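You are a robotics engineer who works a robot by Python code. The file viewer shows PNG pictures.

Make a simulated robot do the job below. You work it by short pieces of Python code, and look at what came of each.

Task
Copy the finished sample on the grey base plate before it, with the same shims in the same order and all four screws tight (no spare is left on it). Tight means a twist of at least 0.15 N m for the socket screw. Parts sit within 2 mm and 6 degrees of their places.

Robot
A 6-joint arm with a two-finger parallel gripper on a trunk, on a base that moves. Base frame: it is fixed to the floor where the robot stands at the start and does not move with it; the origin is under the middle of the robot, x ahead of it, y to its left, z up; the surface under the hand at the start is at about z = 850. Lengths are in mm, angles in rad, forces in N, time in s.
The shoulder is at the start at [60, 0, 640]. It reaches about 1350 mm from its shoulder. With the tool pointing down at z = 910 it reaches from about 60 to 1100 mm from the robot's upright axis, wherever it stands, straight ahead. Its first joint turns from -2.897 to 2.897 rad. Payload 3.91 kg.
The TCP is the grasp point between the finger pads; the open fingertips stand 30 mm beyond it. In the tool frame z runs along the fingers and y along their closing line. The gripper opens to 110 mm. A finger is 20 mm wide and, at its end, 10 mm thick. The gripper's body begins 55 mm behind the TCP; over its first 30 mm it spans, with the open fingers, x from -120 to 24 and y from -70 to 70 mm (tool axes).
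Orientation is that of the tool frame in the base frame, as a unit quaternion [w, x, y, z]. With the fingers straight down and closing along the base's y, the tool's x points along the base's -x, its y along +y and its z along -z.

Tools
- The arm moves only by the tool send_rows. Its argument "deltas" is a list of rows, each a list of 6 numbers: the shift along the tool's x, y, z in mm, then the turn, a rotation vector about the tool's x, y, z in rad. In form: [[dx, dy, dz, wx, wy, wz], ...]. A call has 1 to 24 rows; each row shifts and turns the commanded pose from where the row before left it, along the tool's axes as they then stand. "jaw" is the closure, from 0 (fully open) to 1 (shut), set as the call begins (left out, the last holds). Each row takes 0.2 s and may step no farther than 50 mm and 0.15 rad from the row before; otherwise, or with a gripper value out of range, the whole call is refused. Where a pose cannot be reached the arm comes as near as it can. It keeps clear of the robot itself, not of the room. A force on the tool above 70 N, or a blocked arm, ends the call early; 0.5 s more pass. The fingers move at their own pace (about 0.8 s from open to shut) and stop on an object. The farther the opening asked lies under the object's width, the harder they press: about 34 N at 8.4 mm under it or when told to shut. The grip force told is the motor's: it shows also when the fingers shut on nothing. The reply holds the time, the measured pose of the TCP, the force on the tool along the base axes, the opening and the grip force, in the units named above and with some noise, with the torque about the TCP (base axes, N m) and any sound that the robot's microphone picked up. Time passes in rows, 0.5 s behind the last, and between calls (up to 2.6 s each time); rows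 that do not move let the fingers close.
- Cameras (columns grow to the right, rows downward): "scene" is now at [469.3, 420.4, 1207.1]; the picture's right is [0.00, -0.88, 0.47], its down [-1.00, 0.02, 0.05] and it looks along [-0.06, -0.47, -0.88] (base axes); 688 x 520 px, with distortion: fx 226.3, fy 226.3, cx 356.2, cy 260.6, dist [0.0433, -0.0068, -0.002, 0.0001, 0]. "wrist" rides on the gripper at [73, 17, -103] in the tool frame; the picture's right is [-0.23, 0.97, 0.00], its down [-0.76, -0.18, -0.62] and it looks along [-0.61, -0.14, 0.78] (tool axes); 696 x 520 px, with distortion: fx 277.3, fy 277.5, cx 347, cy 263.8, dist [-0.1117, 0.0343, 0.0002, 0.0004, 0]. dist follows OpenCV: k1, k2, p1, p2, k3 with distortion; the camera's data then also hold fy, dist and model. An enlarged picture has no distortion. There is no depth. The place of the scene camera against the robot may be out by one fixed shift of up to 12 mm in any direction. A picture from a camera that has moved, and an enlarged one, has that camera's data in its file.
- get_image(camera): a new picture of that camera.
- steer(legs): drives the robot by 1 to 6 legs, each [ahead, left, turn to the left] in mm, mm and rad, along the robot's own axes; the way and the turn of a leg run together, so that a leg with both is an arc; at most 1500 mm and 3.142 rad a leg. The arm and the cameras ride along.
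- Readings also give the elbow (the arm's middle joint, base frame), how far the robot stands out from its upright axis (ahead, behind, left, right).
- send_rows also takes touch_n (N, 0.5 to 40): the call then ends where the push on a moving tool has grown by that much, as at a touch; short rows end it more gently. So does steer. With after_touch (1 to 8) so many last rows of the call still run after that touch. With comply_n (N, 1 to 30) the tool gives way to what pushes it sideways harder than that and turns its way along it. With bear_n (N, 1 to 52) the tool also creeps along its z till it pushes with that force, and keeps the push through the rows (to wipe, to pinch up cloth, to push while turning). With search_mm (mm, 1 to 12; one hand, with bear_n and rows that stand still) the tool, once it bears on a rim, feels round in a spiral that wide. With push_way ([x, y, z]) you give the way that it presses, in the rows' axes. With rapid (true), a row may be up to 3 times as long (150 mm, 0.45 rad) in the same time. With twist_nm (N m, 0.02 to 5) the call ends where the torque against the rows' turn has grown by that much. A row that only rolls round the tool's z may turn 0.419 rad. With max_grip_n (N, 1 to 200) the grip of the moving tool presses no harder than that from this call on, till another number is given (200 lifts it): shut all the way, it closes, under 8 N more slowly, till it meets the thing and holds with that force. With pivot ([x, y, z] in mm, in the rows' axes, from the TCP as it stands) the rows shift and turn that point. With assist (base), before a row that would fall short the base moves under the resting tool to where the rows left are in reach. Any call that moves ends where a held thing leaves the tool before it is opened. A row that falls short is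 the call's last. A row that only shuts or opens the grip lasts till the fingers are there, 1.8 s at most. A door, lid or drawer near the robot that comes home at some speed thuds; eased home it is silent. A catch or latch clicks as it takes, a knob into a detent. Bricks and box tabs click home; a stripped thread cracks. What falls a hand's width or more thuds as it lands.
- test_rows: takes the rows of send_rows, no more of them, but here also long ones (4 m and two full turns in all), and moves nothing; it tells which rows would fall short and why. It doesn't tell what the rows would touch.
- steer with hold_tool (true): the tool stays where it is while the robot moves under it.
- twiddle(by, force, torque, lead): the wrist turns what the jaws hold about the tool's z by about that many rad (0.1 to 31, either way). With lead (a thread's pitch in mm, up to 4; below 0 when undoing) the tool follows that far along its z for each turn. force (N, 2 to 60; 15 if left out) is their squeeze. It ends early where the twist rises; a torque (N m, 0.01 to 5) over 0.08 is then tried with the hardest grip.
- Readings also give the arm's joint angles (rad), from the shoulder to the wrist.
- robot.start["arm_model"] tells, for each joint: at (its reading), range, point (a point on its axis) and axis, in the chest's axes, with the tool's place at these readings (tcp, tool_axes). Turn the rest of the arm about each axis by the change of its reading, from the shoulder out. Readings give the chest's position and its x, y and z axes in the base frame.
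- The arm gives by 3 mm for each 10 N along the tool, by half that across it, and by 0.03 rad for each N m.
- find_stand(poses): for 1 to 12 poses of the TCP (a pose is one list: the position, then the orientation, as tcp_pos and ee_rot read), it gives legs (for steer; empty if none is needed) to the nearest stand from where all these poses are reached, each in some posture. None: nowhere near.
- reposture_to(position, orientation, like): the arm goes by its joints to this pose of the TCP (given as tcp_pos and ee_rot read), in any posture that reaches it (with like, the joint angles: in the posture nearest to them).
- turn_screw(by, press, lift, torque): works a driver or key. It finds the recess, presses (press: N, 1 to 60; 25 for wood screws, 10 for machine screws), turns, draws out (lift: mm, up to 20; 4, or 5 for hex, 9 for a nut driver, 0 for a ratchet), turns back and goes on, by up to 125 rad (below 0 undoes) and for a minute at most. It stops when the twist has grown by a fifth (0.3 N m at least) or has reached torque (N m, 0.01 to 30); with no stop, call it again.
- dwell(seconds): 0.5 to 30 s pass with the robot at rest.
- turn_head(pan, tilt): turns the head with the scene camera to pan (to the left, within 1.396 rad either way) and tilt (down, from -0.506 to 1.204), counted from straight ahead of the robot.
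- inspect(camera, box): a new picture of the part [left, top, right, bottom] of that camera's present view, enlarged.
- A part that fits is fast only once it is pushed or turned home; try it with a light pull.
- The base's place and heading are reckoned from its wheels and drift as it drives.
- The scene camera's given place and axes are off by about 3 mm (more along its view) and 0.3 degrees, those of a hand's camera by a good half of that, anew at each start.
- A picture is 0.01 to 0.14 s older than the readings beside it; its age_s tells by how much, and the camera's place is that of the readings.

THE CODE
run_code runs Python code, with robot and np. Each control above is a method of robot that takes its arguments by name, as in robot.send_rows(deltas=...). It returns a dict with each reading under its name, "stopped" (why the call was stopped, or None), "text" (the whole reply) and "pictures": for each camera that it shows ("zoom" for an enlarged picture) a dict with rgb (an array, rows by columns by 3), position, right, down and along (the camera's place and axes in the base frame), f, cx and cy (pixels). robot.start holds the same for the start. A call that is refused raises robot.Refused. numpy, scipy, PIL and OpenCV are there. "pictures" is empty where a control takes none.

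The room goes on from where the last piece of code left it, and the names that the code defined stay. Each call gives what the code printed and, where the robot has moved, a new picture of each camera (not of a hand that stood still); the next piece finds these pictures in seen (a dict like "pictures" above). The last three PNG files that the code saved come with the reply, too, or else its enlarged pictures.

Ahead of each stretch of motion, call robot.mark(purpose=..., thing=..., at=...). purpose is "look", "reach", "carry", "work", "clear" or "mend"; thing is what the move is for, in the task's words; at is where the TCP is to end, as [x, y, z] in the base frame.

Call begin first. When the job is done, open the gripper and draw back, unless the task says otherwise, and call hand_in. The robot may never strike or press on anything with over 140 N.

Request:
begin()

```text
The code runs in /workdir/runs/start0.
time_s: 0.0
tcp_pos: [364.9, 468.6, 1168.4]
ee_rot: [-0.001, -0.001, 1.0, 0.002]
ft_force: [0.4, 0.4, -0.2]
wrist_torque: [0.0, 0.0, 0.0]
width: 109.8
grasp_force: 0.0
joint angles: [-0.997, -0.035, 0.0, 1.431, 0.002, 1.744, 0.995]
elbow: [73.6, 19.3, 1233.6]
robot x, y, heading: [-0.8, 1.4, -0.002]
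stands out: [488.0, 305.0, 539.0, 305.0]
chest position: [61.1, 0.6, 639.0]
chest axes: [[1.0, 0.0, -0.002], [0.0, 1.0, -0.0015], [0.002, 0.0015, 1.0]]
head pan, tilt: [-0.494, 0.054]
at 0 s; pictures: scene, wrist
```

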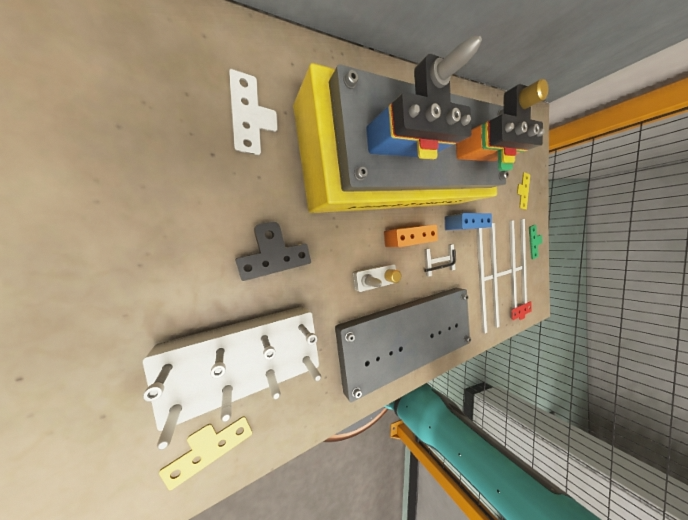

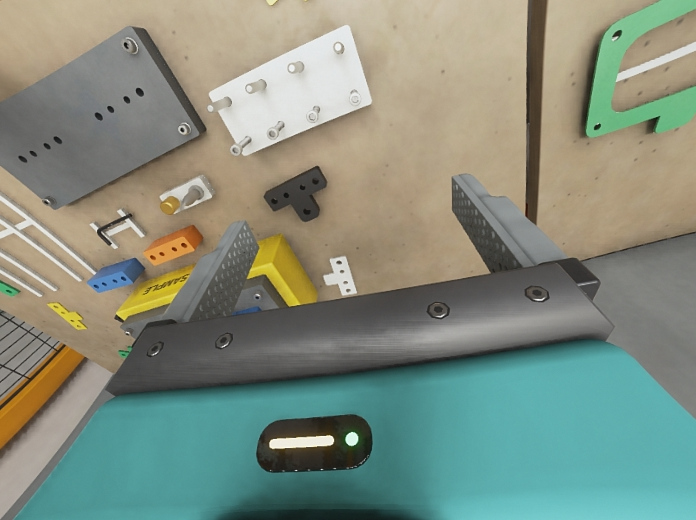

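```python
import numpy as np, json
from PIL import Image
s=robot.start
for k,v in s.items():
    if k!='pictures': print(k, v)
for k,p in s['pictures'].items():
    print(k,{a:b for a,b in p.items() if a!='rgb'})
r=robot.inspect(camera='scene',box=[350,20,570,200])
print(r.keys()); print({a:b for a,b in r['pictures']['zoom'].items() if a!='rgb'}, r['pictures']['zoom']['rgb'].shape)
```

```text
stopped None
text time_s: 0.0
tcp_pos: [364.9, 468.6, 1168.4]
ee_rot: [-0.001, -0.001, 1.0, 0.002]
ft_force: [0.4, 0.4, -0.2]
wrist_torque: [0.0, 0.0, 0.0]
width: 109.8
grasp_force: 0.0
joint angles: [-0.997, -0.035, 0.0, 1.431, 0.002, 1.744, 0.995]
elbow: [73.6, 19.3, 1233.6]
robot x, y, heading: [-0.8, 1.4, -0.002]
stands out: [488.0, 305.0, 539.0, 305.0]
chest position: [61.1, 0.6, 639.0]
chest axes: [[1.0, 0.0, -0.002], [0.0, 1.0, -0.0015], [0.002, 0.0015, 1.0]]
head pan, tilt: [-0.494, 0.054]
time_s 0.0
tcp_pos [364.9, 468.6, 1168.4]
ee_rot [-0.001, -0.001, 1.0, 0.002]
ft_force [0.4, 0.4, -0.2]
wrist_torque [0.0, 0.0, 0.0]
width 109.8
grasp_force 0.0
joint angles [-0.997, -0.035, 0.0, 1.431, 0.002, 1.744, 0.995]
elbow [73.6, 19.3, 1233.6]
robot x, y, heading [-0.8, 1.4, -0.002]
stands out [488.0, 305.0, 539.0, 305.0]
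chest position [61.1, 0.6, 639.0]
chest axes [[1.0, 0.0, -0.002], [0.0, 1.0, -0.0015], [0.002, 0.0015, 1.0]]
head pan, tilt [-0.494, 0.054]
arm_model {'at': [-0.99606, -0.03508, 0.0, 1.43047, 0.00105, 1.74323, 0.99484], 'range': [[-2.86234, 2.86234], [-1.46608, 2.05949], [0.0, 0.0], [0.03491, 2.56563], [-2.86234, 2.86234], [-2.00713, 2.00713], [-3.00197, 3.00197]], 'point': [[-1.0, -0.8, -149.4], [-1.3, -1.0, 0.6], [-5.0, -6.5, 178.4], [11.4, 19.4, 594.8], [100.6, 157.2, 671.2], [299.6, 464.7, 737.1], [299.8, 465.0, 667.1]], 'axis': [[0.002, 0.0015, -1.0], [-0.8393, 0.5436, -0.0008], [0.0, 0.0, 0.0], [-0.8393, 0.5436, -0.0008], [0.5349, 0.8262, 0.1769], [-0.8394, 0.5435, 0.0002], [0.0027, 0.0046, -1.0]], 'slides': [False, False, False, False, False, False, False], 'tcp': [300.2, 465.6, 532.1], 'tool_axes': [[-1.0, -0.0014, -0.0027], [-0.0014, 1.0, 0.0046], [0.0027, 0.0046, -1.0]]}
scene {'position': array([ 469.3,  420.4, 1207.1]), 'right': array([ 0.0018, -0.8813,  0.4725]), 'down': array([-0.9985,  0.0245,  0.0495]), 'along': array([-0.0552, -0.4718, -0.88  ]), 'f': 226.3, 'cx': 356.2, 'cy': 260.6, 'fy': 226.3, 'dist': array([ 0.0433, -0.0068, -0.002 ,  0.0001,  0.    ]), 'model': 'radial', 'age_s': 0.025}
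wrist {'position': array([ 291.4,  486.4, 1271.2]), 'right': array([ 2.267e-01,  9.740e-01, -1.000e-04]), 'down': array([ 0.7628, -0.1774,  0.6218]), 'along': array([ 0.6057, -0.141 , -0.7832]), 'f': 277.3, 'cx': 347.0, 'cy': 263.8, 'fy': 277.5, 'dist': array([-0.1117,  0.0343,  0.0002,  0.0004,  0.    ]), 'model': 'radial', 'age_s': 0.02}
dict_keys(['stopped', 'text', '2.99 times; it has an f, cx and cy of its own', 'pictures'])
{'position': array([ 469.3,  420.4, 1207.1]), 'right': array([ 0.0018, -0.8813,  0.4725]), 'down': array([-0.9985,  0.0245,  0.0495]), 'along': array([-0.0552, -0.4718, -0.88  ]), 'f': 677.6, 'cx': 43.9, 'cy': 690.0, 'age_s': 0.025} (516, 688, 3)
at 0 s; pictures: 002_zoom.png
```

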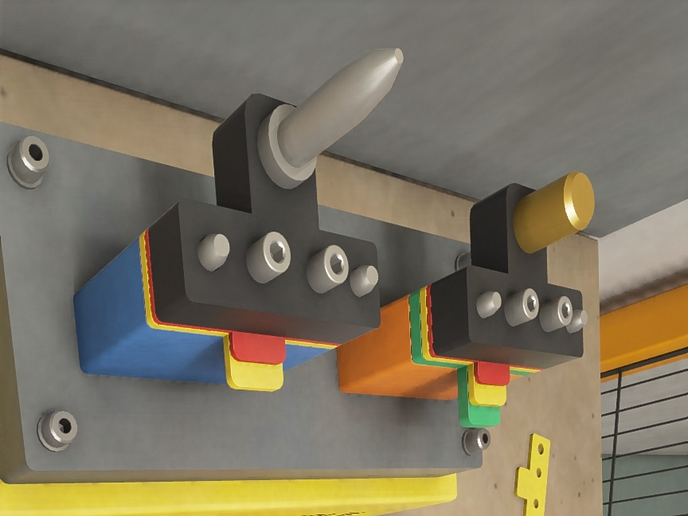

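```python
def zoom(cam,box,name=None):
    r=robot.inspect(camera=cam,box=box)
    p=r['pictures']['zoom']
    if name: Image.fromarray(p['rgb']).save(name)
    return p
z1=zoom('scene',[340,190,500,310],'a.png')
z2=zoom('scene',[440,160,580,350],'b.png')
z3=zoom('scene',[130,290,350,500],'c.png')
```

```text
at 0 s; pictures: a.png, b.png, c.png
```

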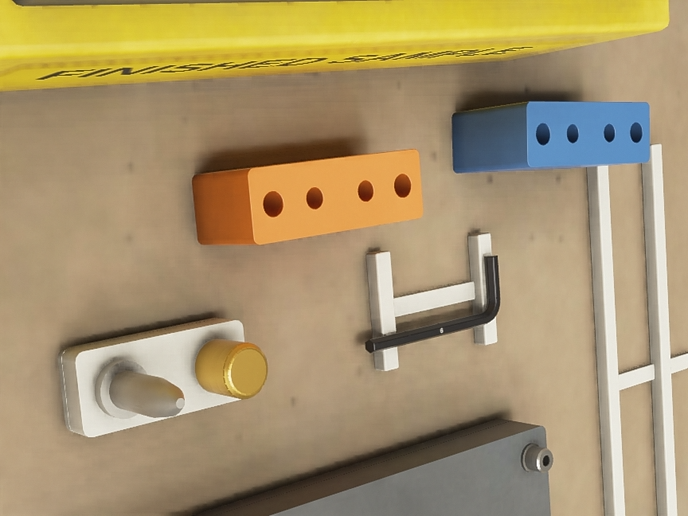

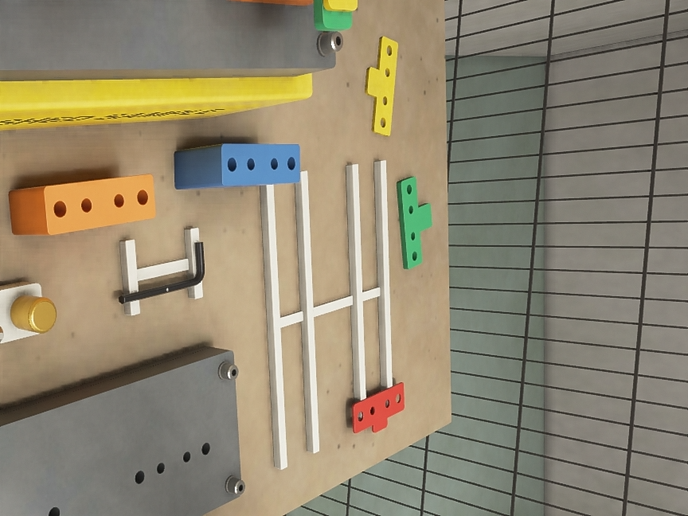

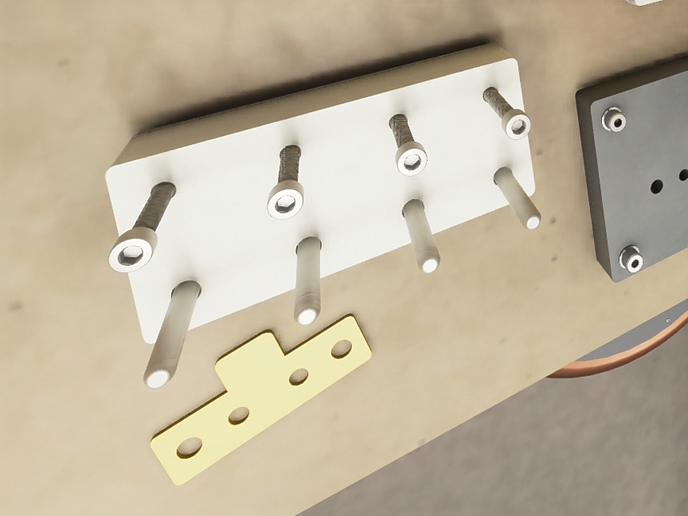

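```python
z4=zoom('scene',[320,270,490,410],'a.png')
z5=zoom('scene',[200,50,340,300],'b.png')
z6=zoom('wrist',[0,150,260,360],'c.png')
```

```text
at 0 s; pictures: a.png, b.png, c.png
```

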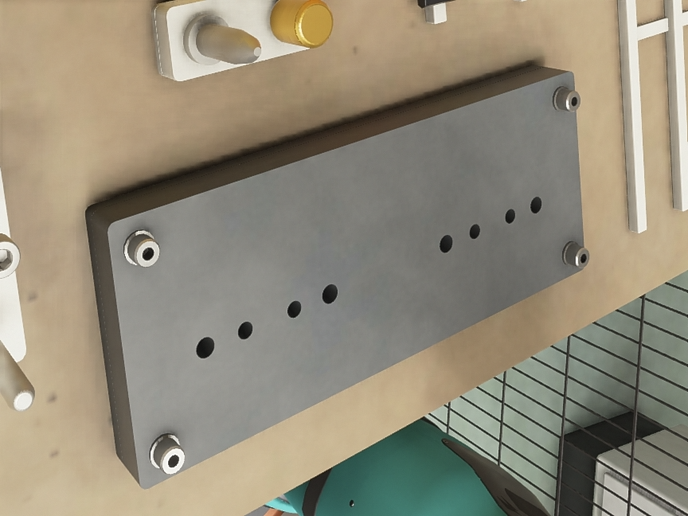

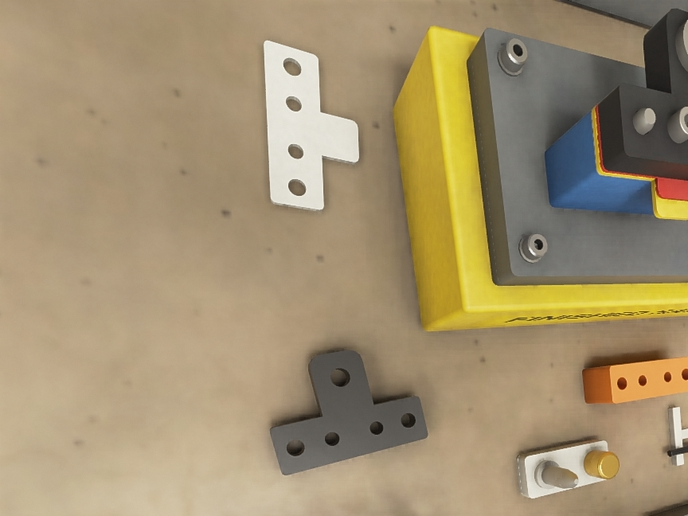

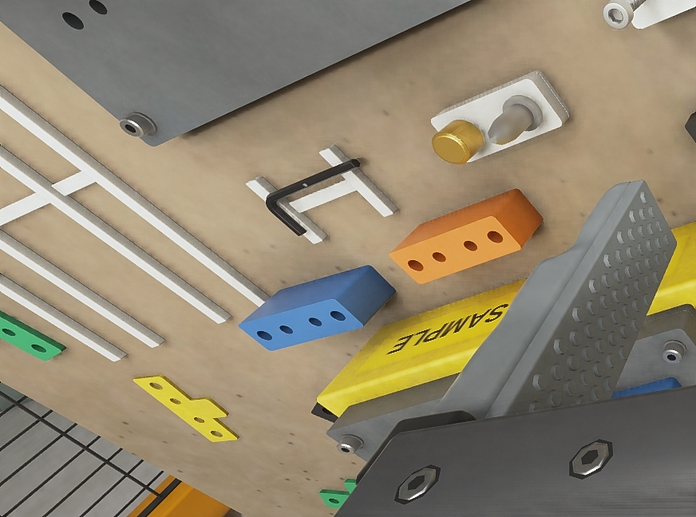

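```python
import cv2
from scipy.spatial.transform import Rotation as Rot
np.set_printoptions(precision=2,suppress=True,linewidth=150)
def camR(p):
    R=np.array([p['right'],p['down'],p['along']],float)
    u,_,vt=np.linalg.svd(R); return u@vt
def Kd(p):
    K=np.array([[p['f'],0,p['cx']],[0,p.get('fy',p['f']),p['cy']],[0,0,1.]])
    d=np.array(p.get('dist',np.zeros(5)),float)
    return K,d
def proj(p,X):
    X=np.atleast_2d(np.array(X,float)); K,d=Kd(p)
    c=(X-np.array(p['position']))@camR(p).T
    x=c[:,0]/c[:,2]; y=c[:,1]/c[:,2]; r2=x*x+y*y
    k=1+d[0]*r2+d[1]*r2**2+d[4]*r2**3
    xd=x*k+2*d[2]*x*y+d[3]*(r2+2*x*x); yd=y*k+d[2]*(r2+2*y*y)+2*d[3]*x*y
    o=np.stack([K[0,0]*xd+K[0,2],K[1,1]*yd+K[1,2]],1)
    o[(c[:,2]<=0)|((r2>5)&(abs(d[0])>0))]=-1e4
    return o
def ray(p,uv):
    K,d=Kd(p); uv=np.atleast_2d(np.array(uv,float))
    n=cv2.undistortPointsIter(uv.reshape(-1,1,2),K,d,None,None,(3,100,1e-10)).reshape(-1,2)
    v=np.c_[n,np.ones(len(n))]@camR(p)
    return v/np.linalg.norm(v,axis=1)[:,None]
def onz(p,uv,z):
    v=ray(p,uv); o=np.array(p['position'],float)
    t=(z-o[2])/v[:,2]; r=o+v*t[:,None]
    return r[0] if len(r)==1 else r
def tri(obs):
    A=np.zeros((3,3)); b=np.zeros(3); L=[]
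    for p,uv in obs:
        v=ray(p,uv)[0]; o=np.array(p['position'],float); M=np.eye(3)-np.outer(v,v); A+=M; b+=M@o; L.append((M,o))
    X=np.linalg.solve(A,b)
    return X,[round(float(np.linalg.norm(M@(X-o))),2) for M,o in L]
def topdown(p,z,xr,yr,s=1.0,grid=50,name=None):
    # picture: up = +x, left = +y
    xs=np.arange(xr[1],xr[0],-1/s); ys=np.arange(yr[1],yr[0],-1/s)
    Y,X=np.meshgrid(ys,xs); P=np.stack([X.ravel(),Y.ravel(),np.full(X.size,z)],1)
    uv=proj(p,P).astype(np.float32).reshape(X.shape+(2,))
    im=cv2.remap(p['rgb'],uv[...,0],uv[...,1],cv2.INTER_CUBIC).copy()
    if grid:
        for x in np.arange(np.ceil(xr[0]/grid)*grid,xr[1],grid):
            r=int(round((xr[1]-x)*s)); cv2.line(im,(0,r),(8,r),(255,0,255),1); cv2.putText(im,'%d'%x,(10,r+4),0,0.4,(255,0,255),1)
        for y in np.arange(np.ceil(yr[0]/grid)*grid,yr[1],grid):
            c=int(round((yr[1]-y)*s)); cv2.line(im,(c,0),(c,8),(255,0,255),1); cv2.putText(im,'%d'%y,(c-12,20),0,0.4,(255,0,255),1)
    if name: Image.fromarray(im).save(name)
    return im
S0=robot.start['pictures']['scene']; W0=robot.start['pictures']['wrist']
topdown(S0,850,(100,900),(-500,700),1.0,name='a.png');
topdown(W0,850,(100,900),(-500,900),0.9,name='b.png');
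```

```text
at 0 s; pictures: a.png, b.png
```

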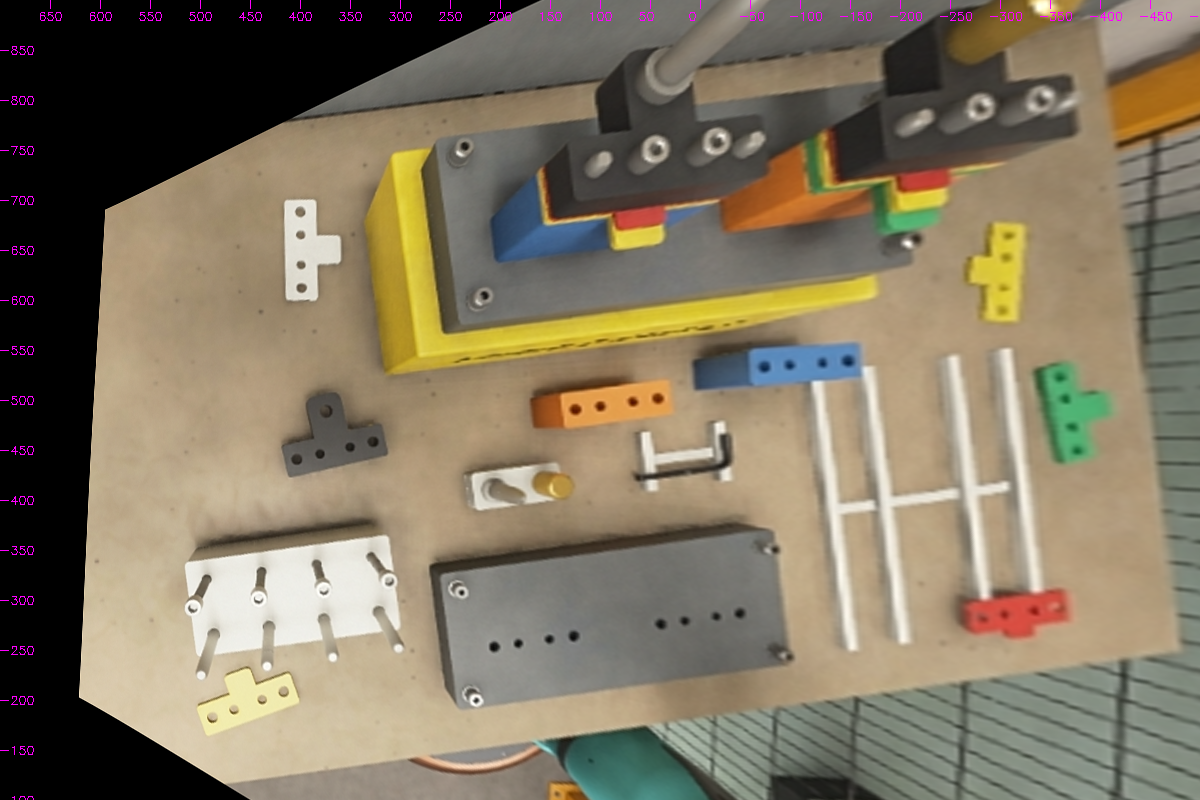

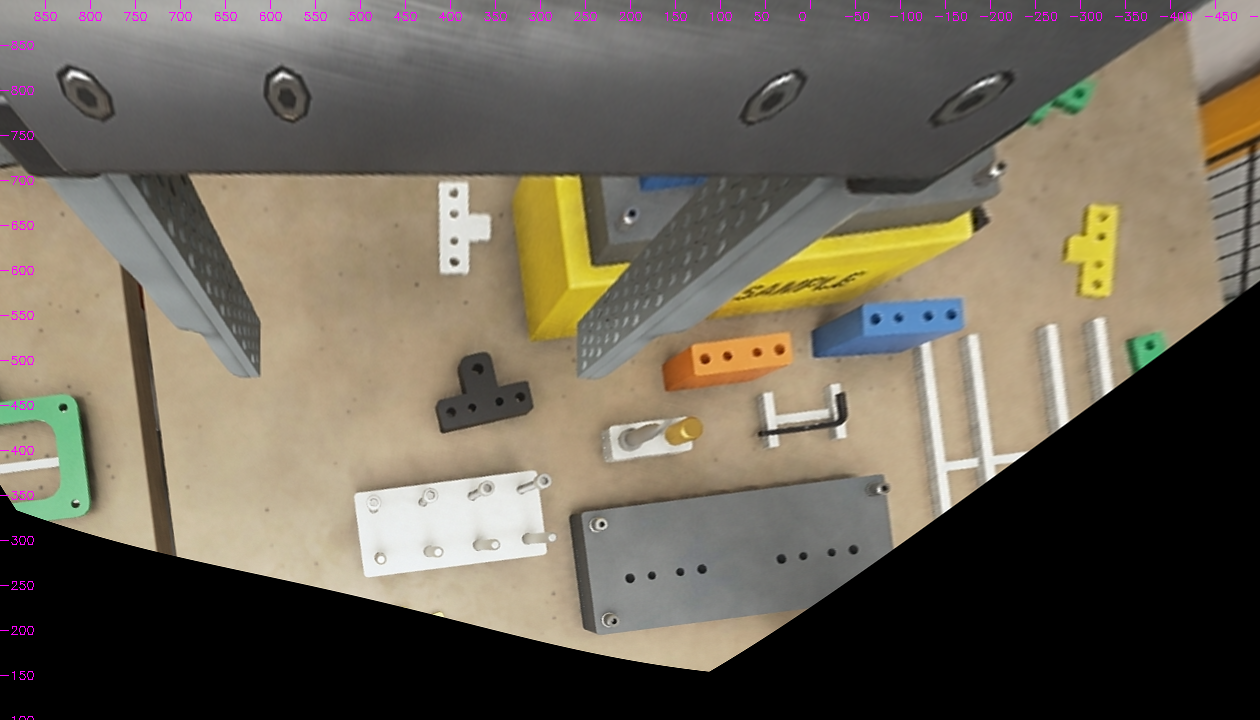

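```python
z1=zoom('wrist',[90,290,170,370],'a.png')
z2=zoom('wrist',[470,60,600,260],'b.png')
z3=zoom('scene',[470,70,570,190],'c.png')
```

```text
at 0 s; pictures: a.png, b.png, c.png
```

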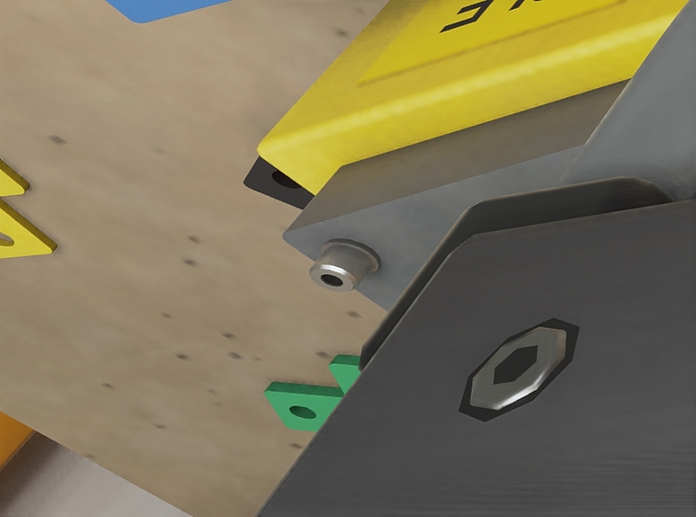

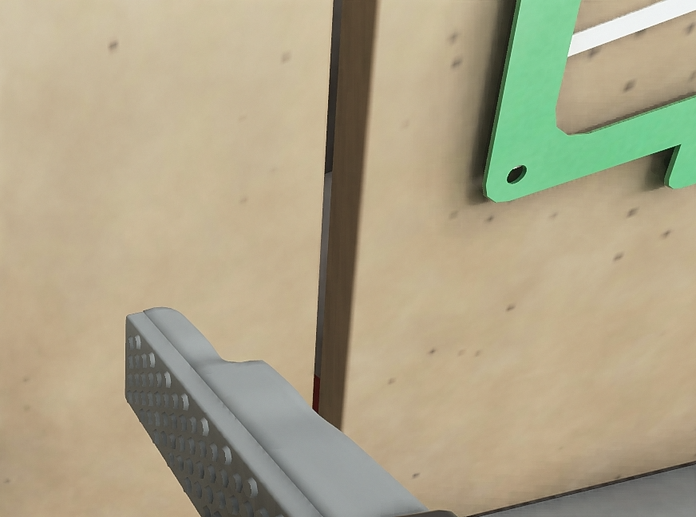

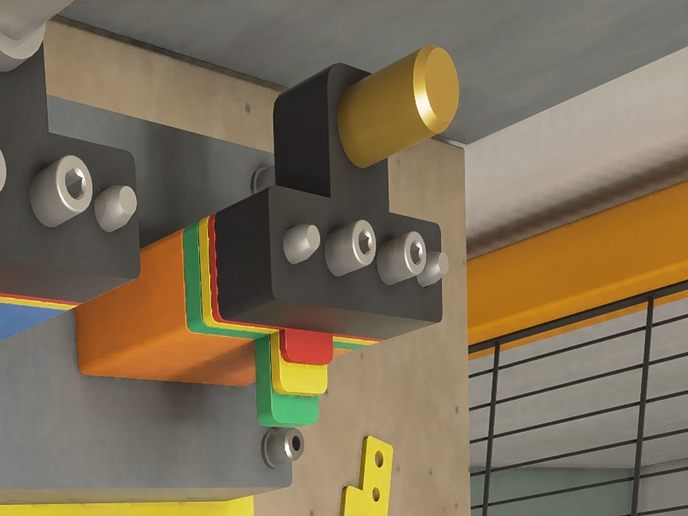

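```python
BASE={'scene':S0,'wrist':W0}
def zoomat(cam,X,half_mm,name=None,base=None):
    p=base if base is not None else BASE[cam]
    X=np.array(X,float); d=np.linalg.norm(X-np.array(p['position']))
    pts=[X+np.array([a,b,0])*half_mm for a in(-1,1) for b in(-1,1)]
    uv=proj(p,pts); lo=uv.min(0); hi=uv.max(0); H,W=p['rgb'].shape[:2]
    box=[int(max(0,lo[0])),int(max(0,lo[1])),int(min(W,hi[0]+1)),int(min(H,hi[1]+1))]
    return zoom(cam,box,name)
def tile(ims,name,cols=3):
    h=max(i.shape[0] for i in ims); w=max(i.shape[1] for i in ims)
    rows=(len(ims)+cols-1)//cols; o=np.zeros((rows*h,cols*w,3),np.uint8)
    for k,i in enumerate(ims): o[(k//cols)*h:(k//cols)*h+i.shape[0],(k%cols)*w:(k%cols)*w+i.shape[1]]=i
    Image.fromarray(o).save(name); return o
Z0={}
ims=[]
for n,c in dict(white=(650,390),pale=(198,452),red=(287,-318),yel=(627,-298),grn=(488,-372),brk=(460,367)).items():
    z=zoomat('scene',[c[0],c[1],852],65); Z0[n]=z
    ims.append(topdown(z,852,(c[0]-62,c[0]+62),(c[1]-62,c[1]+62),3.5,grid=20))
tile(ims,'a.png');
```

```text
at 0 s; pictures: a.png
```

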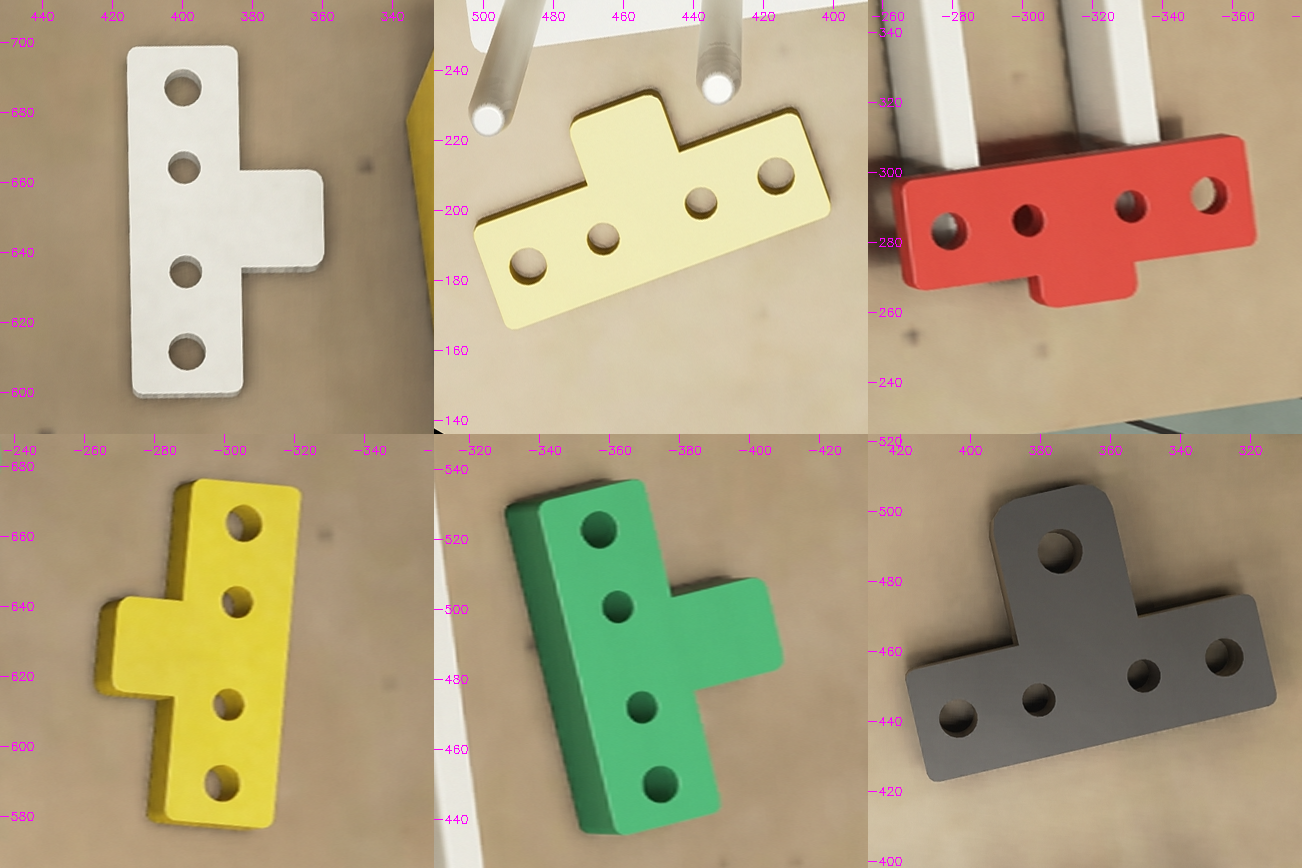

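```python
ZA=zoom('scene',[135,300,335,460],'a.png')
ZB=zoom('wrist',[200,15,385,165],'b.png')
ZC=zoom('wrist',[0,15,215,215],'c.png')
```

```text
at 0 s; pictures: a.png, b.png, c.png
```

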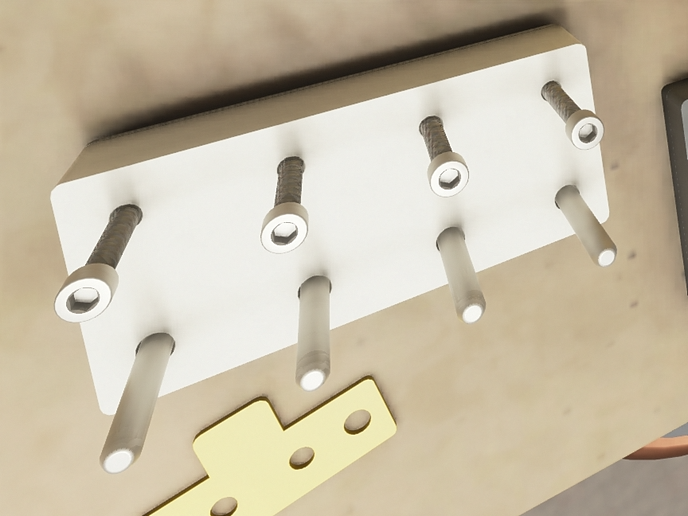

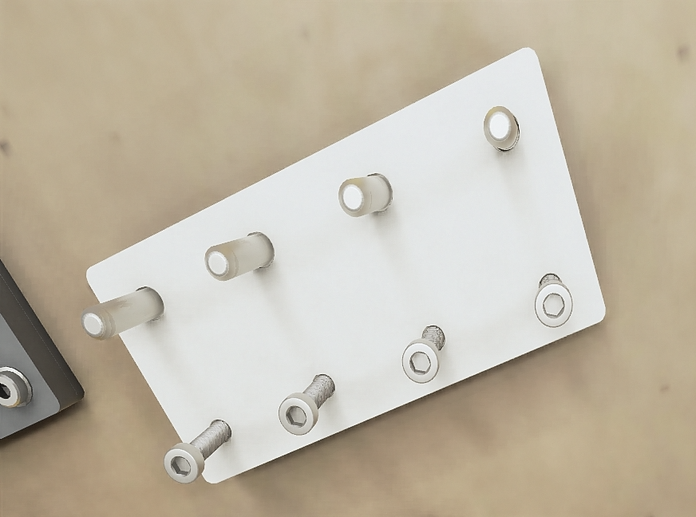

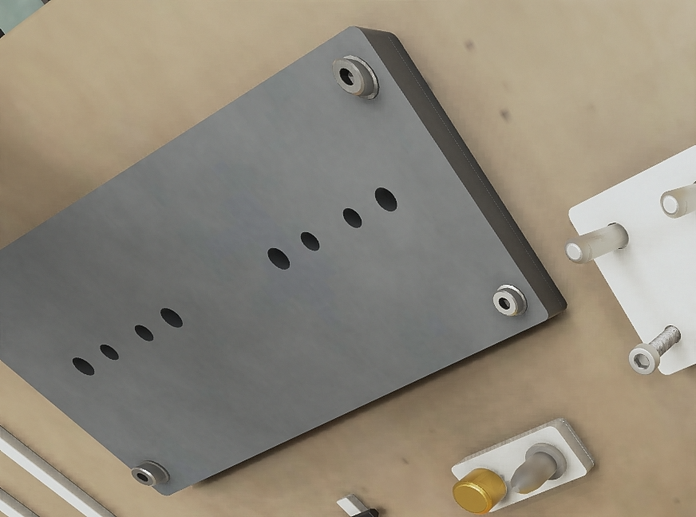

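```python
ZD=zoom('scene',[320,270,490,410])
F={'d1':((117,460),(500,125)),'d2':((313,379),(351,197)),'d3':((473,313),(217,264)),'d4':((607,257),(92,324)),
's1':((83,298),(554,305)),'s2':((284,233),(420,365)),'s3':((449,178),(295,417)),'s4':((586,133),(180,466)),
'd1f':((156,346),(504,135)),'d2f':((315,287),(377,191)),'d4f':((568,196),(148,302)),'s1f':((126,214),(550,285)),'s4f':((552,90),(220,430)),
'c1':((52,190),(606,319)),'c2':((586,45),(208,483)),'c3':((608,220),(86,271)),'c4':((103,415),(532,46))}
for k,(a,b) in F.items(): print(k,*tri([(ZA,a),(ZB,b)]))
hs=[(205,347),(245,330),(294,309),(330,294),(446,243),(475,231),(510,216),(536,205)]
hw=[(386,199),(352,218),(310,241),(278,259),(171,318),(144,333),(109,352),(83,366)]
for a,b in zip(hs,hw): print('h',*tri([(ZD,a),(ZC,b)]))
```

```text
d1 [281.85 480.25 933.57] [0.75, 0.75]
d2 [288.37 428.87 933.41] [1.05, 1.05]
d3 [295.2  378.28 933.7 ] [1.06, 1.06]
d4 [301.47 327.29 932.79] [1.27, 1.27]
s1 [332.91 486.6  932.26] [0.7, 0.7]
s2 [339.95 435.79 933.84] [0.93, 0.93]
s3 [346.16 385.06 932.66] [1.41, 1.41]
s4 [352.48 334.7  932.16] [1.7, 1.7]
d1f [283.3  479.79 880.19] [0.63, 0.63]
d2f [288.31 429.23 876.64] [1.01, 1.01]
d4f [301.32 326.98 876.71] [1.25, 1.25]
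s1f [332.64 486.75 877.49] [1.09, 1.09]
s4f [352.38 333.98 877.59] [1.3, 1.3]
c1 [348.25 505.6  883.02] [0.32, 0.32]
c2 [371.48 318.96 879.5 ] [0.99, 0.99]
c3 [286.09 308.67 878.14] [0.99, 0.99]
c4 [262.49 495.37 879.07] [0.99, 0.99]
h [259.43 210.81 861.82] [1.55, 1.55]
h [262.59 187.41 862.14] [1.74, 1.74]
h [266.35 156.64 861.58] [1.73, 1.73]
h [269.59 133.29 862.21] [1.89, 1.89]
h [280.38  45.6  859.84] [2.09, 2.09]
h [283.36  22.01 859.73] [1.89, 1.89]
h [287.15  -8.9  859.36] [2.08, 2.08]
h [290.   -33.01 858.9 ] [2.07, 2.07]
at 0 s; pictures: 021_zoom.png
```

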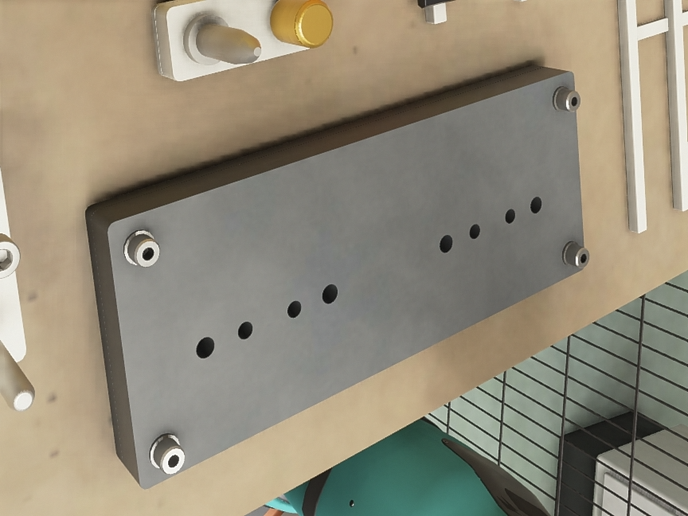

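```python
AM=robot.start['arm_model']
CH0=(np.array(robot.start['chest position']),np.array(robot.start['chest axes']).T)
def fk(q,ch=None):
    ch=ch or CH0
    pts=[np.array(p,float) for p in AM['point']]; ax=[np.array(a,float) for a in AM['axis']]
    R=np.eye(3); t=np.zeros(3); P=[]
    for i in range(7):
        P.append(R@pts[i]+t)
        if np.linalg.norm(ax[i])<.5: continue
        Ri=Rot.from_rotvec(ax[i]/np.linalg.norm(ax[i])*(q[i]-AM['at'][i])).as_matrix()
        t=R@(pts[i]-Ri@pts[i])+t; R=R@Ri
    tcp=R@np.array(AM['tcp'])+t; Rt=R@np.array(AM['tool_axes']).T
    return ch[1]@tcp+ch[0], ch[1]@Rt, np.array(P)@ch[1].T+ch[0]
from scipy.optimize import least_squares
def ik(p,R,q0,ch=None):
    idx=[0,1,3,4,5,6]
    def f(x):
        q=np.zeros(7); q[idx]=x; a,b,_=fk(q,ch)
        return np.r_[a-p,200*Rot.from_matrix(b@R.T).as_rotvec()]
    s=least_squares(f,np.array(q0)[idx]); q=np.zeros(7); q[idx]=s.x
    return q,np.linalg.norm(s.fun)
q0=np.array(robot.start['joint angles'])
print(fk(q0))
def Ryaw(a,tilt=None):
    # a: turn about base z from the start attitude (tool x along -X, y along +Y)
    return Rot.from_rotvec([0,0,a]).as_matrix()@np.diag([-1.,1,-1])
z=zoom('scene',[310,350,620,520])
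im=z['rgb'].copy(); P=fk(q0)[2]
for t in np.linspace(0,1,11):
    X=P[1]*(1-t)+P[3]*t; u=proj(z,X)[0]; d=(X-z['position'])@camR(z)[2]
    cv2.circle(im,(int(u[0]),int(u[1])),3,(255,0,0),-1); cv2.putText(im,'%d'%X[2],(int(u[0]),int(u[1])),0,.4,(255,255,0))
    for ang in np.linspace(0,6.28,24):
        u=proj(z,X+60*np.array([np.cos(ang),np.sin(ang),0]))[0]; cv2.circle(im,(int(u[0]),int(u[1])),1,(255,0,255),-1)
Image.fromarray(im).save('a.png')
for i in range(3):
    r=robot.get_image(camera='wrist'); p=r['pictures']['wrist']; print(r['text'],p['position'],p['along'],p['age_s'])
```

```text
(array([ 361.68,  467.26, 1169.48]), array([[-1., -0., -0.],
       [-0.,  1.,  0.],
       [ 0.,  0., -1.]]), array([[  59.8 ,   -0.42,  489.6 ],
       [  59.8 ,   -0.4 ,  639.6 ],
       [  56.47,   -5.62,  817.42],
       [  73.7 ,   20.95, 1233.75],
       [ 162.94,  158.98, 1309.66],
       [ 361.81,  466.8 , 1374.48],
       [ 361.76,  466.95, 1304.48]]))
taken [ 291.4  486.4 1271.2] [ 0.61 -0.14 -0.78] 0.02
taken [ 291.4  486.4 1271.2] [ 0.61 -0.14 -0.78] 0.02
taken [ 291.4  486.4 1271.2] [ 0.61 -0.14 -0.78] 0.02
at 0 s; pictures: a.png
```

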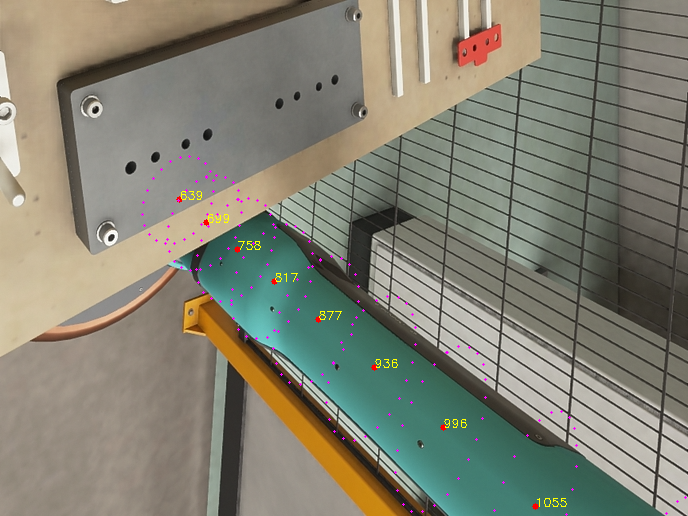

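```python
from scipy.spatial.transform import Slerp
def q2R(q): return Rot.from_quat([q[1],q[2],q[3],q[0]]).as_matrix()
class St: pass
st=St(); st.p=np.array(robot.start['tcp_pos'],float); st.R=q2R(robot.start['ee_rot']); st.cp=st.p.copy(); st.cR=st.R.copy(); st.last=robot.start; st.log=[]
def upd(r,quiet=False):
    st.last=r; st.p=np.array(r['tcp_pos'],float); st.R=q2R(r['ee_rot']); st.q=np.array(r['joint angles'])
    st.log.append(({k:v for k,v in r.items() if k!='pictures'},st.cp.copy(),st.cR.copy()))
    for k,p in r.get('pictures',{}).items(): BASE[k]=p
    if not quiet:
        e=Rot.from_matrix(st.R@st.cR.T).as_rotvec()
        print('t',r['time_s'],'p',st.p,'err',st.p-st.cp,'rerr(mrad)',e*1000,'F',r['ft_force'],'T',r['wrist_torque'],'w',r['width'],'g',r['grasp_force'],'stop',r['stopped'])
        extra=[l for l in r['text'].split('\n') if l.split(':')[0] not in ('time_s','tcp_pos','ee_rot','ft_force','wrist_torque','width','grasp_force','joint angles','elbow','robot x, y, heading','stands out','chest position','chest axes','head pan, tilt')]
        if extra: print('   ',extra)
def poses2rows(poses,p0=None,R0=None):
    p=st.cp.copy() if p0 is None else p0; R=st.cR.copy() if R0 is None else R0; rows=[]
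    for pn,Rn in poses:
        rows.append([float(v) for v in np.r_[R.T@(pn-p),Rot.from_matrix(R.T@Rn).as_rotvec()]]); p,R=pn,Rn
    return rows
def plan(wps,R1=None,vmax=42,wmax=0.135,blend=25,turn=(0,1),nmin=2,p0=None,R0=None):
    # smooth path through waypoints (corners rounded); the turn runs over the fraction 'turn' of the way
    p0=st.cp if p0 is None else p0; R0=st.cR if R0 is None else R0
    P=[p0]+[np.array(w,float) for w in wps]; R1=R0 if R1 is None else R1
    pts=[P[0]]
    for i in range(1,len(P)-1):
        a,b,c=P[i-1],P[i],P[i+1]; la,lc=np.linalg.norm(b-a),np.linalg.norm(c-b)
        bl=blend[i-1] if hasattr(blend,'__len__') else blend
        da,dc=min(bl,la*.5),min(bl,lc*.5); A=b+(a-b)/max(la,1e-9)*da; C=b+(c-b)/max(lc,1e-9)*dc
        pts+= [(1-t)**2*A+2*t*(1-t)*b+t*t*C for t in np.linspace(0,1,12)]
    pts.append(P[-1]); pts=np.array(pts); s=np.r_[0,np.cumsum(np.linalg.norm(np.diff(pts,axis=0),axis=1))]; L=s[-1]
    rv=Rot.from_matrix(R1@R0.T).as_rotvec()
    for n in range(nmin,200):
        t=(np.arange(n)+.5)/n; ramp=min(.5,2.5/n); v=np.minimum(1,np.minimum(t,1-t)/ramp+.1); u=np.cumsum(v)/v.sum()
        pp=np.stack([np.interp(u*L,s,pts[:,k]) for k in range(3)],1) if L>1e-9 else np.tile(P[-1],(n,1))
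        w=np.clip((u-turn[0])/(turn[1]-turn[0]),0,1)
        if (np.diff(np.r_[0,u])*L).max()<=vmax and (np.diff(np.r_[0,w])*np.linalg.norm(rv)).max()<=wmax: break
    return [(pp[i],Rot.from_rotvec(rv*w[i]).as_matrix()@R0) for i in range(n)]
def J(w): return float(np.clip(1-w/110.,0,1))
def run(poses,width=None,still=0,quiet=False,**kw):
    poses=list(poses); last=poses[-1] if poses else (st.cp.copy(),st.cR.copy())
    poses+= [last]*still
    for i in range(0,len(poses),24):
        ch=poses[i:i+24]; a=dict(kw)
        if width is not None and i==0: a['jaw']=J(width)
        r=robot.send_rows(deltas=poses2rows(ch),**a)
        st.cp,st.cR=ch[-1][0].copy(),ch[-1][1].copy()
        upd(r,quiet)
        if r['stopped']: 
            st.cp=st.p.copy(); break
    return r
def go(wps,R1=None,width=None,still=0,kw={},**pk):
    return run(plan(wps,R1,**pk),width,still,**kw)
YAW=0.126
robot.mark(purpose='reach',thing='dowel',at=[302,329,1015])
r=go([[302,329,1015]],Ryaw(YAW),width=32)
print(r['text']); print({k:{a:b for a,b in p.items() if a in('position','along')} for k,p in r['pictures'].items()})
```

```text
t 2.6 p [ 299.7  326.8 1017.1] err [-2.3 -2.2  2.1] rerr(mrad) [-0.13  2.   -1.91] F [-0.2, -0.2, 0.5] T [-0.05, -0.04, -0.02] w 31.7 g 0.1 stop None
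    ["joints allow a turn about the tool's z of: [2.094, -3.665]"]
time_s: 2.6
tcp_pos: [299.7, 326.8, 1017.1]
ee_rot: [-0.001, -0.062, 0.998, 0.0]
ft_force: [-0.2, -0.2, 0.5]
wrist_torque: [-0.05, -0.04, -0.02]
width: 31.7
grasp_force: 0.1
joint angles: [-0.941, -0.323, 0.0, 1.969, 0.002, 1.496, 0.815]
elbow: [-22.9, -115.5, 1216.0]
joints allow a turn about the tool's z of: [2.094, -3.665]
robot x, y, heading: [-0.8, 1.4, -0.002]
stands out: [430.0, 305.0, 387.0, 305.0]
chest position: [62.2, -0.5, 639.6]
chest axes: [[1.0, 0.0, -0.0012], [0.0, 1.0, -0.0004], [0.0012, 0.0004, 1.0]]
head pan, tilt: [-0.494, 0.054]
{}
at 3 s; pictures: scene, wrist
```

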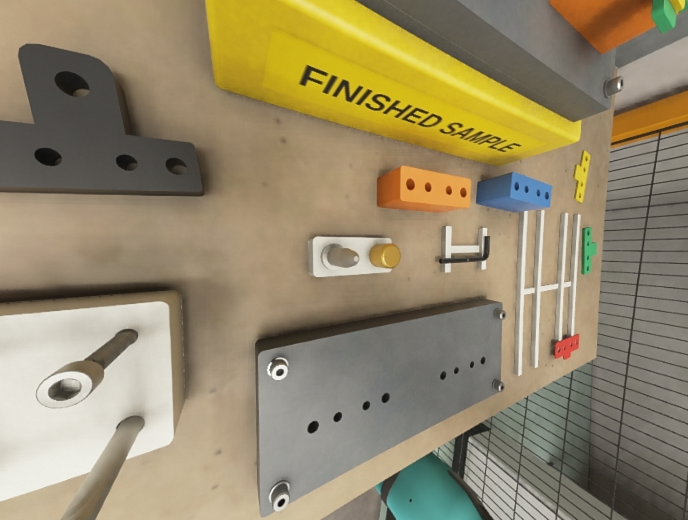

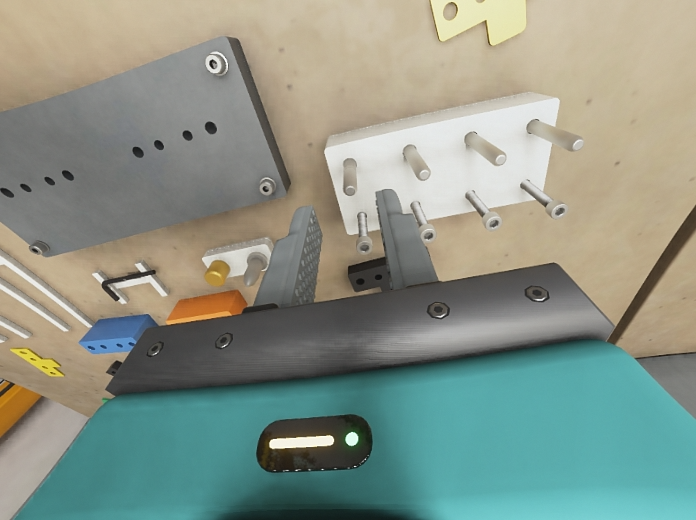

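```python
def snap():
    for c in('scene','wrist'):
        BASE[c]=robot.get_image(camera=c)['pictures'][c]
    return BASE['scene'],BASE['wrist']
S1,W1=snap()
for p,P,R in((S0,np.array(robot.start['tcp_pos']),q2R(robot.start['ee_rot'])),(S1,st.p,st.R),(W0,np.array(robot.start['tcp_pos']),q2R(robot.start['ee_rot'])),(W1,st.p,st.R)):
    print(R.T@(p['position']-P),(camR(p)@R).ravel()*100,p['age_s'])
print(seen['wrist']['position'],W1['position'],seen['scene']['position'],S1['position'])
print(fk(st.q,(np.array(st.last['chest position']),np.array(st.last['chest axes']).T))[0])
Z1a=zoom('wrist',[310,80,600,270],'a.png')
Z1b=zoom('wrist',[0,30,300,260],'b.png')
Z1c=zoom('scene',[250,290,510,520],'c.png')
```

```text
[-104.23  -48.25  -39.1 ] [  0.09 -87.95 -47.6   99.85   2.67  -4.74   5.44 -47.52  87.82] 0.025
[-104.82  -47.75  -37.92] [ -0.13 -88.05 -47.4   99.85   2.49  -4.89   5.49 -47.34  87.92] 0.048
[  73.67   18.36 -102.58] [-22.86  97.35   0.35 -76.12 -17.65 -62.41 -60.69 -14.54  78.14] 0.02
[  72.79   18.34 -100.85] [-22.52  97.43   0.02 -76.22 -17.61 -62.29 -60.69 -14.04  78.23] 0.043
[ 225.4  336.  1118.1] [ 225.4  336.  1118.1] [ 409.7  292.4 1054.8] [ 409.7  292.4 1054.8]
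[ 298.71  325.37 1017.68]
at 3 s; pictures: a.png, b.png, c.png
```

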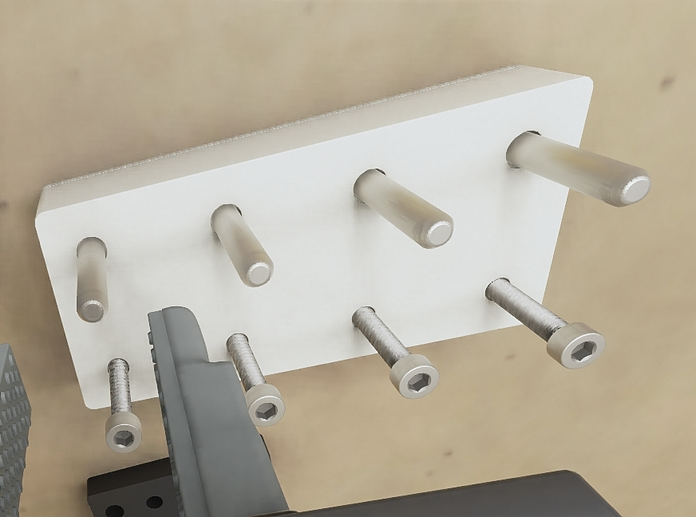

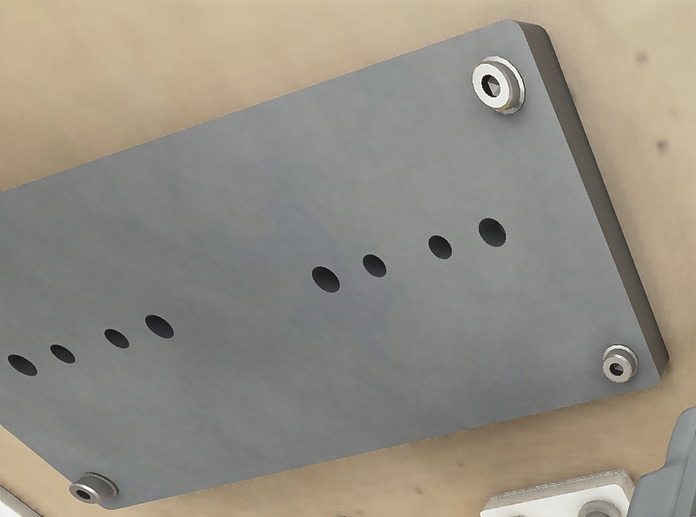

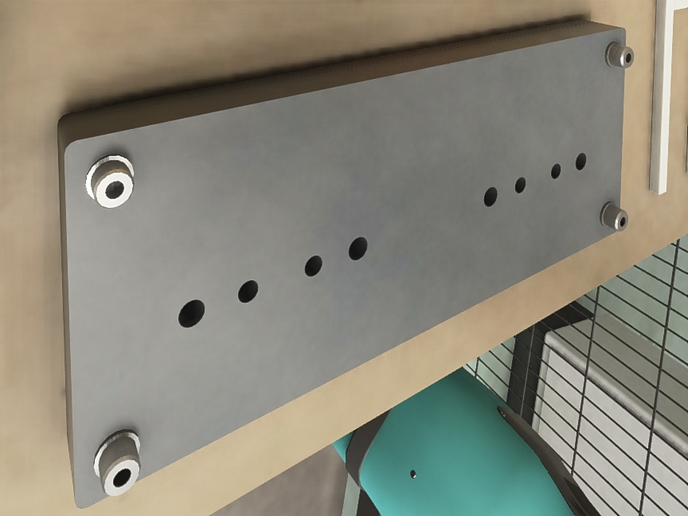

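```python
for S,W in((S0,W0),(S1,W1)):
    print(camR(W)@(S['position']-W['position']), Rot.from_matrix(camR(W)@camR(S).T).as_rotvec()*1000)
def blob(p,uv,r=14,dark=True,frac=0.5):
    g=p['rgb'].astype(float).mean(2); u,v=int(round(uv[0])),int(round(uv[1]))
    x0,y0=max(0,u-r),max(0,v-r); w=g[y0:v+r+1,x0:u+r+1]
    k=4; w=cv2.resize(w,None,fx=k,fy=k,interpolation=cv2.INTER_CUBIC)
    bg=np.median(np.r_[w[0],w[-1],w[:,0],w[:,-1]]); c=(int((v-y0+.5)*k),int((u-x0+.5)*k)); fg=np.median(w[c[0]-6:c[0]+7,c[1]-6:c[1]+7])
    th=bg+(fg-bg)*frac; m=((w<th) if dark else (w>th)).astype(np.uint8)
    n,lab=cv2.connectedComponents(m); m=(lab==lab[c]).astype(np.uint8)
    cs,_=cv2.findContours(m,cv2.RETR_EXTERNAL,cv2.CHAIN_APPROX_NONE); cc=cv2.convexHull(max(cs,key=len)); M=cv2.moments(cc)
    e=cv2.fitEllipse(max(cs,key=len))
    return np.array([(M['m10']/M['m00']+.5)/k-.5+x0,(M['m01']/M['m00']+.5)/k-.5+y0]),np.array(e[1])/k
OBS=[] # (picture, camera, point name, uv)
h1w=[(492,232),(440,247),(374,265),(326,279),(159,326),(117,338),(63,354),(22,365)]
h1s=[(191,313),(248,291),(313,266),(358,248),(490,196),(520,185),(556,171),(581,161)]
for p,c,L,r in((ZD,'scene',hs,14),(ZC,'wrist',hw,15),(Z1b,'wrist',h1w,19),(Z1c,'scene',h1s,17)):
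    for i,uv in enumerate(L):
        b,e=blob(p,uv,r,frac=.35); OBS.append((p,c,'h%d'%(i+1),b)); print(i+1,b,e,end=' | ')
    print()
for k,(a,b) in F.items():
    if len(k)==2 and k[0] in 'ds': OBS+=[(ZA,'scene',k,np.array(a,float)),(ZB,'wrist',k,np.array(b,float))]
for k,a in dict(d1=(636,190),d2=(439,234),d3=(259,274),d4=(92,311),s1=(583,352),s2=(419,382),s3=(266,411),s4=(124,438)).items(): OBS.append((Z1a,'wrist',k,np.array(a,float)))
for k in sorted(set(o[2] for o in OBS)):
    print(k,'wrist only',*tri([(o[0],o[3]) for o in OBS if o[2]==k and o[1]=='wrist']),' all',*tri([(o[0],o[3]) for o in OBS if o[2]==k]))
```

```text
[-23.96 107.55 167.25] [-556.19 -894.48 2573.24]
[-24.38 107.8  166.31] [-558.97 -896.07 2573.2 ]
1 [204.82 347.31] [16.57 22.37] | 2 [244.82 330.06] [13.53 18.3 ] | 3 [293.86 308.89] [12.7 17.6] | 4 [329.43 293.58] [14.35 20.02] | 5 [445.63 243.45] [12.25 18.09] | 6 [474.27 231.13] [ 9.97 15.04] | 7 [509.71 215.83] [ 9.47 14.62] | 8 [535.55 204.71] [10.75 16.81] | 
1 [385.48 199.01] [16.85 27.85] | 2 [351.92 217.54] [13.93 23.49] | 3 [309.63 240.91] [13.23 23.12] | 4 [278.28 258.23] [14.95 27.03] | 5 [171.08 317.34] [13.19 26.45] | 6 [143.64 332.53] [10.87 22.25] | 7 [108.92 351.74] [10.37 22.05] | 8 [ 82.99 365.97] [11.82 25.69] | 
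1 [491.86 232.  ] [23.23 32.13] | 2 [439.77 246.75] [18.88 27.53] | 3 [374.08 265.34] [17.7  27.57] | 4 [325.42 279.04] [19.79 32.56] | 5 [159.01 326.05] [16.63 33.15] | 6 [116.31 338.21] [13.62 28.4 ] | 7 [ 62.32 353.45] [12.83 28.54] | 8 [ 22.08 364.7 ] [14.43 33.43] | 
1 [191.14 313.18] [21.6 31.5] | 2 [247.66 291.12] [16.88 24.72] | 3 [313.   265.58] [15.21 22.42] | 4 [357.56 248.17] [16.51 24.59] | 5 [490.11 196.41] [12.38 20.23] | 6 [519.88 184.76] [ 9.83 16.41] | 7 [555.4  170.91] [ 8.98 15.49] | 8 [580.39 161.17] [ 9.86 17.61] | 
d1 wrist only [282.3  479.52 941.78] [0.5, 0.5]  all [283.33 480.4  938.28] [1.68, 1.77, 1.4]
d2 wrist only [288.54 429.22 942.52] [0.45, 0.45]  all [289.89 429.79 938.17] [1.71, 2.1, 1.41]
d3 wrist only [295.08 379.84 942.38] [0.29, 0.29]  all [296.55 379.72 937.75] [1.43, 2.01, 1.2]
d4 wrist only [301.22 330.3  942.68] [0.38, 0.38]  all [303.02 329.24 936.97] [1.44, 2.27, 1.11]
h1 wrist only [260.46 218.72 877.01] [0.27, 0.27]  all [261.25 214.07 866.79] [1.82, 2.36, 0.99, 0.88]
h2 wrist only [263.35 196.54 877.61] [0.2, 0.2]  all [264.23 190.65 866.51] [1.92, 2.36, 1.14, 0.83]
h3 wrist only [267.12 167.61 878.2 ] [0.11, 0.11]  all [268.13 160.08 866.16] [2.08, 2.37, 1.35, 0.73]
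h4 wrist only [270.01 145.34 878.43] [0.0, 0.0]  all [271.11 136.63 865.92] [2.18, 2.37, 1.47, 0.68]
h5 wrist only [280.6   63.28 878.31] [0.32, 0.32]  all [282.11  50.91 865.14] [2.64, 2.45, 1.88, 0.41]
h6 wrist only [283.54  40.65 878.15] [0.38, 0.38]  all [285.16  27.47 865.  ] [2.73, 2.48, 1.98, 0.37]
h7 wrist only [287.39  10.82 877.7 ] [0.47, 0.47]  all [289.13  -3.12 864.8 ] [2.88, 2.52, 2.08, 0.35]
h8 wrist only [290.3  -12.15 877.34] [0.53, 0.53]  all [292.13 -26.62 864.62] [3.0, 2.57, 2.15, 0.36]
s1 wrist only [332.06 485.72 940.5 ] [0.47, 0.47]  all [333.74 486.61 937.06] [1.64, 1.79, 1.41]
s2 wrist only [338.7  435.9  940.15] [0.07, 0.07]  all [340.35 436.44 936.95] [1.28, 1.55, 1.13]
s3 wrist only [344.58 386.04 940.66] [0.05, 0.05]  all [346.82 386.24 936.41] [1.53, 2.15, 1.02]
s4 wrist only [350.7  336.77 940.91] [0.07, 0.07]  all [353.26 336.3  936.03] [1.77, 2.37, 0.9]
at 3 s; pictures: none, as the robot has not moved
```

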